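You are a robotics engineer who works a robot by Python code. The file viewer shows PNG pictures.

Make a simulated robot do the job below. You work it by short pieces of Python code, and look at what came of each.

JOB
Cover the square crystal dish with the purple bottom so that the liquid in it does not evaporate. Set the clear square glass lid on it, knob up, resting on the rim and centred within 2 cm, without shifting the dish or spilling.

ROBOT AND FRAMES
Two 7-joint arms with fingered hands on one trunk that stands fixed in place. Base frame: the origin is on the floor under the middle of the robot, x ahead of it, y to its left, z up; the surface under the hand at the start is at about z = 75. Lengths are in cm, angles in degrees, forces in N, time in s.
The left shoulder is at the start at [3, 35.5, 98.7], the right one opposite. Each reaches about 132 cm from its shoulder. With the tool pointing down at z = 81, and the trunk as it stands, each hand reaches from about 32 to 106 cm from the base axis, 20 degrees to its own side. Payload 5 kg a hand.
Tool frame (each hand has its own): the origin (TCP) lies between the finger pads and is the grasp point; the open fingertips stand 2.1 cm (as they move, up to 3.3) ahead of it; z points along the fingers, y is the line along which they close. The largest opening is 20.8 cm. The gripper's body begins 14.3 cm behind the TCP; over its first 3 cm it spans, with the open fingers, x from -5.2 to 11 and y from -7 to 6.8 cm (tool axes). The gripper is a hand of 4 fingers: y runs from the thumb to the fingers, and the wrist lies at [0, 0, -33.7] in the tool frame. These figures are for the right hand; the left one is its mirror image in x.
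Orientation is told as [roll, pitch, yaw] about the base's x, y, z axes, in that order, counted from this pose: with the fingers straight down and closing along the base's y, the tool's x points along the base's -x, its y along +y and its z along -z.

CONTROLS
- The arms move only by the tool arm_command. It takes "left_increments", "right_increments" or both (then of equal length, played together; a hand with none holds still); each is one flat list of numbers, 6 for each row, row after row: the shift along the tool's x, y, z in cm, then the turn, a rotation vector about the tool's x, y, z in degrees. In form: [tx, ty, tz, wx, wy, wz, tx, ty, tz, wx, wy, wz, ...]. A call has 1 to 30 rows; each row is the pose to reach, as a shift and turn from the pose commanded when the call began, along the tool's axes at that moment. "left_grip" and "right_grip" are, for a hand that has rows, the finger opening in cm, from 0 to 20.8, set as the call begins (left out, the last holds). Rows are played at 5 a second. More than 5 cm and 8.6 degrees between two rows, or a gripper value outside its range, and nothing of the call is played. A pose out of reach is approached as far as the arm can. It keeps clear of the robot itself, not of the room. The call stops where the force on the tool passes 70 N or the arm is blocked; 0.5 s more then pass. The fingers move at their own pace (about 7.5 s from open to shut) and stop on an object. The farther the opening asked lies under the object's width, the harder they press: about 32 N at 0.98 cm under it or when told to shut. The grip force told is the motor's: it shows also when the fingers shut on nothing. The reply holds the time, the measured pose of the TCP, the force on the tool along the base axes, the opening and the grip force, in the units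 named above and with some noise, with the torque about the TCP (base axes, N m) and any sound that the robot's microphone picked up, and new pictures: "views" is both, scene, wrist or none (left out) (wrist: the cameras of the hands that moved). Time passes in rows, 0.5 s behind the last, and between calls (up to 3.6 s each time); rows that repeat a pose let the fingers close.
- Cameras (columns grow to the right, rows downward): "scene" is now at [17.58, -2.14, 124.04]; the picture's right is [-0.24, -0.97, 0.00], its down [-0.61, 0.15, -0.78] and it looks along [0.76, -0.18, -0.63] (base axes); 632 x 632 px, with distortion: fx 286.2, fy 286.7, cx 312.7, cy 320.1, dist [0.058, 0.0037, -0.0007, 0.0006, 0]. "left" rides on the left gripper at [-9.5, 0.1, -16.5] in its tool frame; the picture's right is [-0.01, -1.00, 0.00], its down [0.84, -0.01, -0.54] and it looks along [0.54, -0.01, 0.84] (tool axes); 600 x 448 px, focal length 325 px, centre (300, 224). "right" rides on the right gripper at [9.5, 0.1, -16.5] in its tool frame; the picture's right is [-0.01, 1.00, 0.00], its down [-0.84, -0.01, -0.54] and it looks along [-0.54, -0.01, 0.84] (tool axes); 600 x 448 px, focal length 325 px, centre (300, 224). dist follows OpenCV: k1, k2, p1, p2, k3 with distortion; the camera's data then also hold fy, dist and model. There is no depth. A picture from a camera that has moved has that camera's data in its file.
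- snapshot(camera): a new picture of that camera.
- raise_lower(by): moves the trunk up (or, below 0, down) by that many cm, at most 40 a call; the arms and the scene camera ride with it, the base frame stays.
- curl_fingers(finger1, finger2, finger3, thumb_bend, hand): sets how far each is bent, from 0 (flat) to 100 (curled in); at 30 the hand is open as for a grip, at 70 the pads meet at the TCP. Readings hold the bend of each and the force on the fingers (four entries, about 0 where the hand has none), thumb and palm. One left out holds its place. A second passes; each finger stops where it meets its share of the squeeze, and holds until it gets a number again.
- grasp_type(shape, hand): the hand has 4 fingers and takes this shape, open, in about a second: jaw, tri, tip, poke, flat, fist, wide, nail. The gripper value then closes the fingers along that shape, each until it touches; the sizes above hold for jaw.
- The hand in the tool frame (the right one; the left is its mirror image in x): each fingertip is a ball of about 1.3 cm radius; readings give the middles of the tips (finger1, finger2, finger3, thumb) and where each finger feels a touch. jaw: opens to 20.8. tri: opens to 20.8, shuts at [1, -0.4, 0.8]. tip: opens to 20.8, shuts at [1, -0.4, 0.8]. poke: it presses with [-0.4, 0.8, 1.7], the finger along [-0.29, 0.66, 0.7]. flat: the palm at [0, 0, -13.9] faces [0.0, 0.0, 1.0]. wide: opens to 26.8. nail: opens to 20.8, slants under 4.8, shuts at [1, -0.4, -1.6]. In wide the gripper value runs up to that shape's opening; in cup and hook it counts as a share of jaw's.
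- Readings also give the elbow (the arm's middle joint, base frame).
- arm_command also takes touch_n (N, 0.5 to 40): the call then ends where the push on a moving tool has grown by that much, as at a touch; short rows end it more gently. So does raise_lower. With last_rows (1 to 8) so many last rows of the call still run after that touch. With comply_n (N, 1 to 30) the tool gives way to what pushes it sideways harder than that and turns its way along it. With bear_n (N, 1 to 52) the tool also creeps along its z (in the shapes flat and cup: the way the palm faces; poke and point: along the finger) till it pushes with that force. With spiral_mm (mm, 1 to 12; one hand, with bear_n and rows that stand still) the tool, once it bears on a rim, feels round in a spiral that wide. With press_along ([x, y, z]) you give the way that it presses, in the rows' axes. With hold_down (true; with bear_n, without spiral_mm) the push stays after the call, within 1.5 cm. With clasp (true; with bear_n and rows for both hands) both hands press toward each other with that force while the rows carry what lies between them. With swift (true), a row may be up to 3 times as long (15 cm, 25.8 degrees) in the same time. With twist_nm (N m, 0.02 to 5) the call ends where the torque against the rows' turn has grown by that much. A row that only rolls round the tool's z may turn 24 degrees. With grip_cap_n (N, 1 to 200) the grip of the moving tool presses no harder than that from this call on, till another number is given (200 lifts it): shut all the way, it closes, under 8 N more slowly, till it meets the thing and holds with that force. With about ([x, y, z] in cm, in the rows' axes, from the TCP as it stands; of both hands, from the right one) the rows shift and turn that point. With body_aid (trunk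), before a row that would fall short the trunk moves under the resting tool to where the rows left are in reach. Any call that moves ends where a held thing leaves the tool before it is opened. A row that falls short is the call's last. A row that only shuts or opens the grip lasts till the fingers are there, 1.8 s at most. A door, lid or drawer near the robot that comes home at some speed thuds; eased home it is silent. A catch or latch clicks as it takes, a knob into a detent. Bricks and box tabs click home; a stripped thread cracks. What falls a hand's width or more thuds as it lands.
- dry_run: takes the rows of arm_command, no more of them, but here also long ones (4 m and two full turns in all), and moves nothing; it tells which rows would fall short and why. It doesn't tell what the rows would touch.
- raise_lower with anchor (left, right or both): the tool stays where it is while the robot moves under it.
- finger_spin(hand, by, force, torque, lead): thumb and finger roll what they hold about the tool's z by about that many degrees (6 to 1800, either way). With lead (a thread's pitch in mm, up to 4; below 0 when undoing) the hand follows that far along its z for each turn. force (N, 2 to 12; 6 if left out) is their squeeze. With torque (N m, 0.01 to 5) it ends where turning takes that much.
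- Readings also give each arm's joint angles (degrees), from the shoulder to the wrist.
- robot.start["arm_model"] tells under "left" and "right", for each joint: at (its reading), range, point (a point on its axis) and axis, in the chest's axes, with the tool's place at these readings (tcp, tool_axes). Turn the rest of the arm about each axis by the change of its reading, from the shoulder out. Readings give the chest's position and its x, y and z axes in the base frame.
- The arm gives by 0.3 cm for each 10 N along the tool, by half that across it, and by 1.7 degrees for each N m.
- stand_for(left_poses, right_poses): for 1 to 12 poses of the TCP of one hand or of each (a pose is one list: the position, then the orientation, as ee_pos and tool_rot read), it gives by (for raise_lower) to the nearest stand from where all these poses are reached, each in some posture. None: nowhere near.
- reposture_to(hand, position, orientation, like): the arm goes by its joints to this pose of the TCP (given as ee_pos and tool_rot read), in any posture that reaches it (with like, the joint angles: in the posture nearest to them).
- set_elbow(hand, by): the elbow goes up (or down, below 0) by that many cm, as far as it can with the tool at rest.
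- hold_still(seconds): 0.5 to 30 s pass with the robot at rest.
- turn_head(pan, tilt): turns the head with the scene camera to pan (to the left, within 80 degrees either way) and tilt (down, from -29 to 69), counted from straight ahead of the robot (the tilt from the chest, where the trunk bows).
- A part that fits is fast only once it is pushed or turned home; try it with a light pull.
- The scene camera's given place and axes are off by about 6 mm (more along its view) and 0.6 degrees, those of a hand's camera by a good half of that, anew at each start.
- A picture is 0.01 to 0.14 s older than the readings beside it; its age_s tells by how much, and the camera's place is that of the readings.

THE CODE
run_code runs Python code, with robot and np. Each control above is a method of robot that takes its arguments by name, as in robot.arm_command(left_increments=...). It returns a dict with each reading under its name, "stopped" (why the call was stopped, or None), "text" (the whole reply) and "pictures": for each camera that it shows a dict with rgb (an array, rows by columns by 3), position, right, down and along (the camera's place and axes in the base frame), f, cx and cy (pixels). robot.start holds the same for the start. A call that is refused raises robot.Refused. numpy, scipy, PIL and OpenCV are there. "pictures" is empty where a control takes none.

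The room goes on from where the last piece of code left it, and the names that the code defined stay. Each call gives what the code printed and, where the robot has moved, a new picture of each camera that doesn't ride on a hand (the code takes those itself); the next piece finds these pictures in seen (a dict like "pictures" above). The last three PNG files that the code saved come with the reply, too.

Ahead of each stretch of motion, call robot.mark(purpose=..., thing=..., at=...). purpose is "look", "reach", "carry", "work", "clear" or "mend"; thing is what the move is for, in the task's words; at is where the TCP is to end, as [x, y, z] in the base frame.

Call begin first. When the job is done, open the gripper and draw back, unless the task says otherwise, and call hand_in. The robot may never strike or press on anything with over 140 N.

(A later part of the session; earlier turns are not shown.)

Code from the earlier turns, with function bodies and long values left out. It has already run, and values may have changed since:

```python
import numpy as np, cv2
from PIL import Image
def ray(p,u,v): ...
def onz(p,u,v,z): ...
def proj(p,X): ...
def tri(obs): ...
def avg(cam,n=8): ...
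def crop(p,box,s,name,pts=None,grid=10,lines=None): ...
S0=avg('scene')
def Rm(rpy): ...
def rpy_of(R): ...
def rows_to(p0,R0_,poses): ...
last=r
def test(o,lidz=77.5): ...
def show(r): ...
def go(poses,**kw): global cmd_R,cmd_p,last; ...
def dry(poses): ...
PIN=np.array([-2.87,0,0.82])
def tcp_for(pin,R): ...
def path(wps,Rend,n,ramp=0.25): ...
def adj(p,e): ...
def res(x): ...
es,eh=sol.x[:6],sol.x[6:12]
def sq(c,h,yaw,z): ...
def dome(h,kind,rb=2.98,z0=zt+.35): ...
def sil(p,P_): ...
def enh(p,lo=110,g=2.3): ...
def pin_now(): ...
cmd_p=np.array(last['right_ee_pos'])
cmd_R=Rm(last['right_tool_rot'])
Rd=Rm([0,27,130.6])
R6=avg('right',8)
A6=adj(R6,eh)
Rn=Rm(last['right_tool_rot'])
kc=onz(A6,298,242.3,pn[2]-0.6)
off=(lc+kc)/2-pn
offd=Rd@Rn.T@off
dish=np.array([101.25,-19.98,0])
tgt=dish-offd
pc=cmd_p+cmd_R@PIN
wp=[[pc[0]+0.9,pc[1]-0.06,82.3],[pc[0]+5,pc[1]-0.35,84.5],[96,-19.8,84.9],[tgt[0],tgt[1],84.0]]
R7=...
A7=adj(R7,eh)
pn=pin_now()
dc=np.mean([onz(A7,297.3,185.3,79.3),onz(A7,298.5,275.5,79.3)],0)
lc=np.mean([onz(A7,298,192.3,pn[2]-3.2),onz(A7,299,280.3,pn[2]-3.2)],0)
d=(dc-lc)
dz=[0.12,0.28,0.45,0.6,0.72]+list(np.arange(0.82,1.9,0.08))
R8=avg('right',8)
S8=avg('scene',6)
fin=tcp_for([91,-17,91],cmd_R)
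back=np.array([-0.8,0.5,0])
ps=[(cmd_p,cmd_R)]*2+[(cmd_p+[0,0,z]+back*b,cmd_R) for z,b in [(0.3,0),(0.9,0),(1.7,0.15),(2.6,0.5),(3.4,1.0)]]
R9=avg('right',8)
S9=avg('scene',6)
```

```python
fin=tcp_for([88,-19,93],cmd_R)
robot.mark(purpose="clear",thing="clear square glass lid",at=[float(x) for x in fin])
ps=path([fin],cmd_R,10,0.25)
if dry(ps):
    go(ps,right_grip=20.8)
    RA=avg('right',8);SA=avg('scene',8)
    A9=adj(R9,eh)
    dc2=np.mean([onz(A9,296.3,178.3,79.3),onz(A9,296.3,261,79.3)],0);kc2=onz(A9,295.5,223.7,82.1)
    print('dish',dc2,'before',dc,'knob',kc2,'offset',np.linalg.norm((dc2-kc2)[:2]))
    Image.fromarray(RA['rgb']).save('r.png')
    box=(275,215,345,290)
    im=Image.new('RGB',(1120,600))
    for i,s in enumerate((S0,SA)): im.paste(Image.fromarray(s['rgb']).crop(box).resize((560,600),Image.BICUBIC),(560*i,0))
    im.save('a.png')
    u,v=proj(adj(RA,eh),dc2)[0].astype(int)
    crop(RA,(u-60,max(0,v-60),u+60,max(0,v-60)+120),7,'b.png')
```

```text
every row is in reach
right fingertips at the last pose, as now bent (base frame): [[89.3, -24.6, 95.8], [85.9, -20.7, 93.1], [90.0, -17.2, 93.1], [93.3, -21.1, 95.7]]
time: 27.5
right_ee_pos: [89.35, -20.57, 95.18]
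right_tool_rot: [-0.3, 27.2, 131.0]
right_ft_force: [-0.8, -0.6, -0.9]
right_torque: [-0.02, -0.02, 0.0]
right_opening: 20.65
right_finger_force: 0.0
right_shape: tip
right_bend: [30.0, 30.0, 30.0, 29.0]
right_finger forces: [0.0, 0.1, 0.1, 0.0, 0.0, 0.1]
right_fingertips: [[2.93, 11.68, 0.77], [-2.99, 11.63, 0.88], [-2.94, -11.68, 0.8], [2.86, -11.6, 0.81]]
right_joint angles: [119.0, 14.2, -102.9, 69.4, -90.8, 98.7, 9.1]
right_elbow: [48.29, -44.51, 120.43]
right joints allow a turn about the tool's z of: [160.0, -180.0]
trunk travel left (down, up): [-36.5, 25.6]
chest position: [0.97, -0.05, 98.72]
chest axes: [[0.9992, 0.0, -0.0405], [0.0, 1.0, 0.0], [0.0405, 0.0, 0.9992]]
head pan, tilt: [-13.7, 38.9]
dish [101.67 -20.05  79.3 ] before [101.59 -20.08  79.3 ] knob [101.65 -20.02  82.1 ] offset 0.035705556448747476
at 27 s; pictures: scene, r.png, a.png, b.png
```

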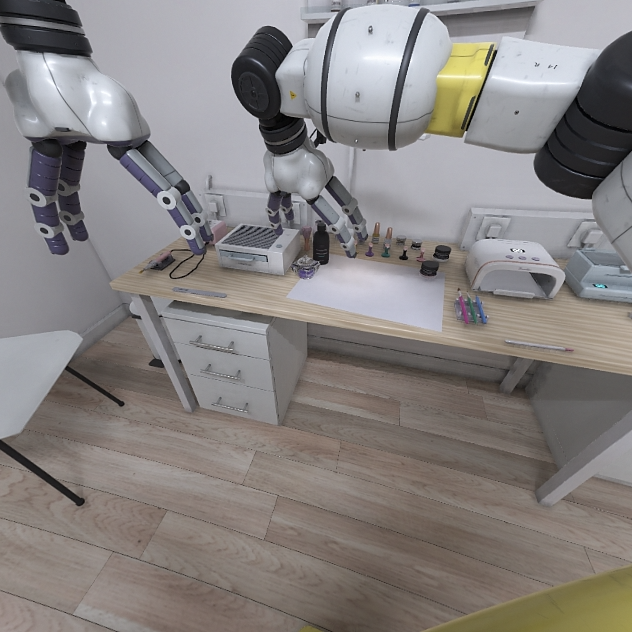

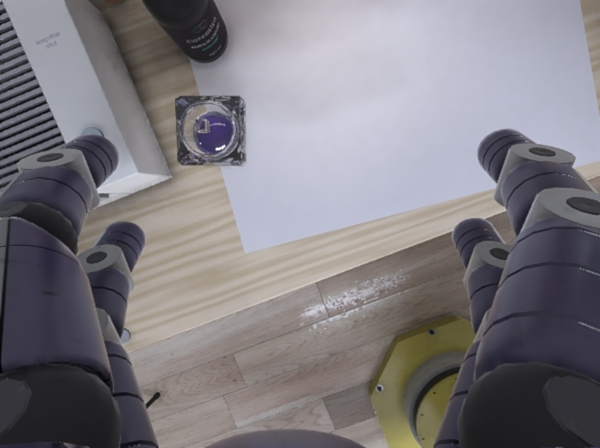

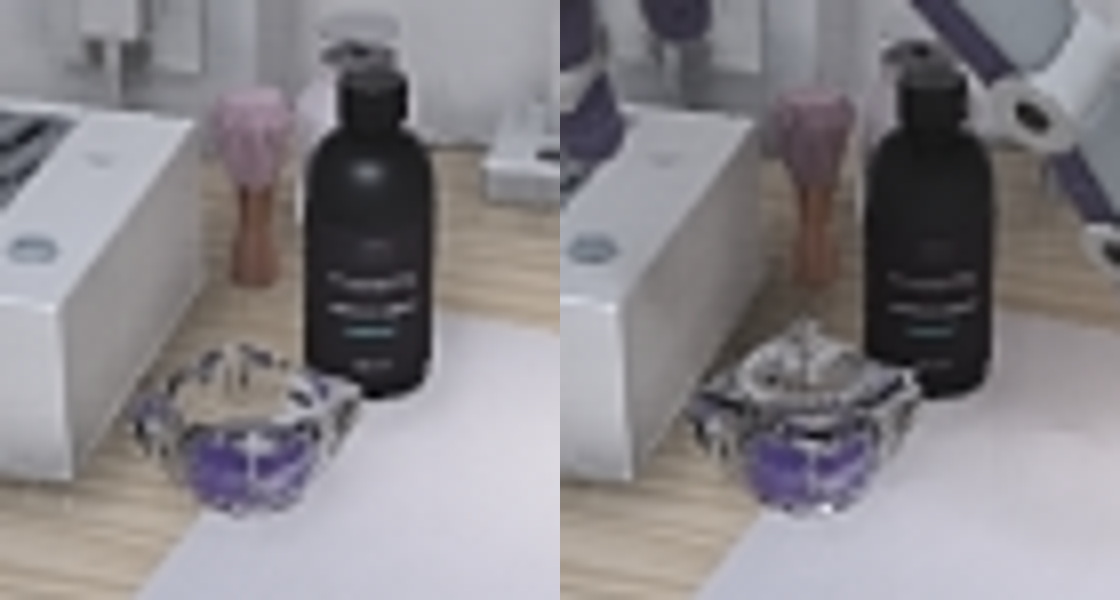

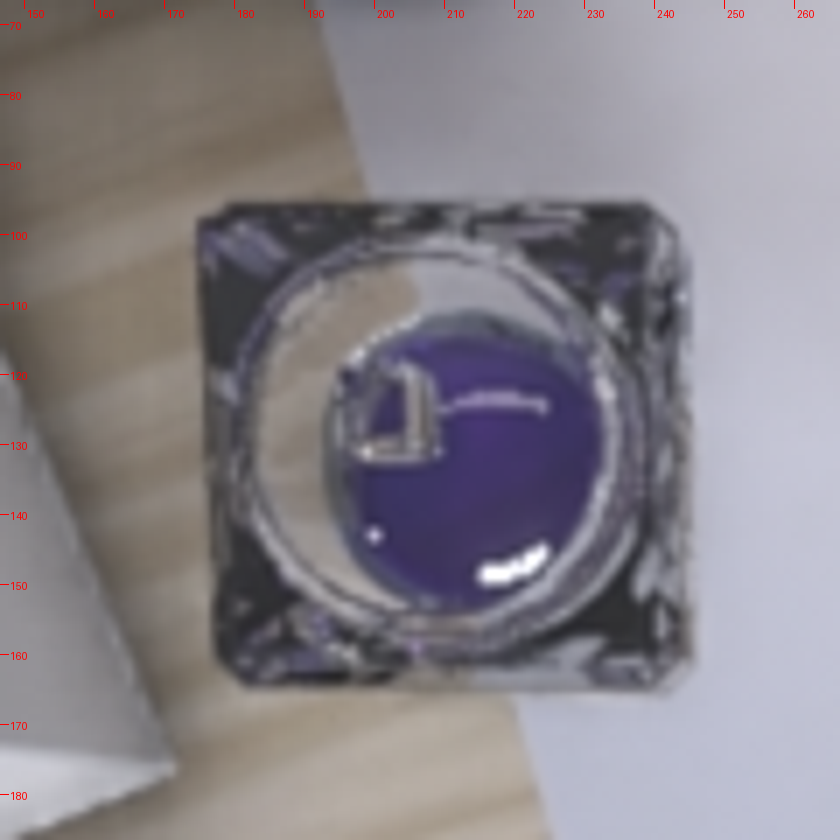

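Request:
hand_in()

```text
Handed in.
```

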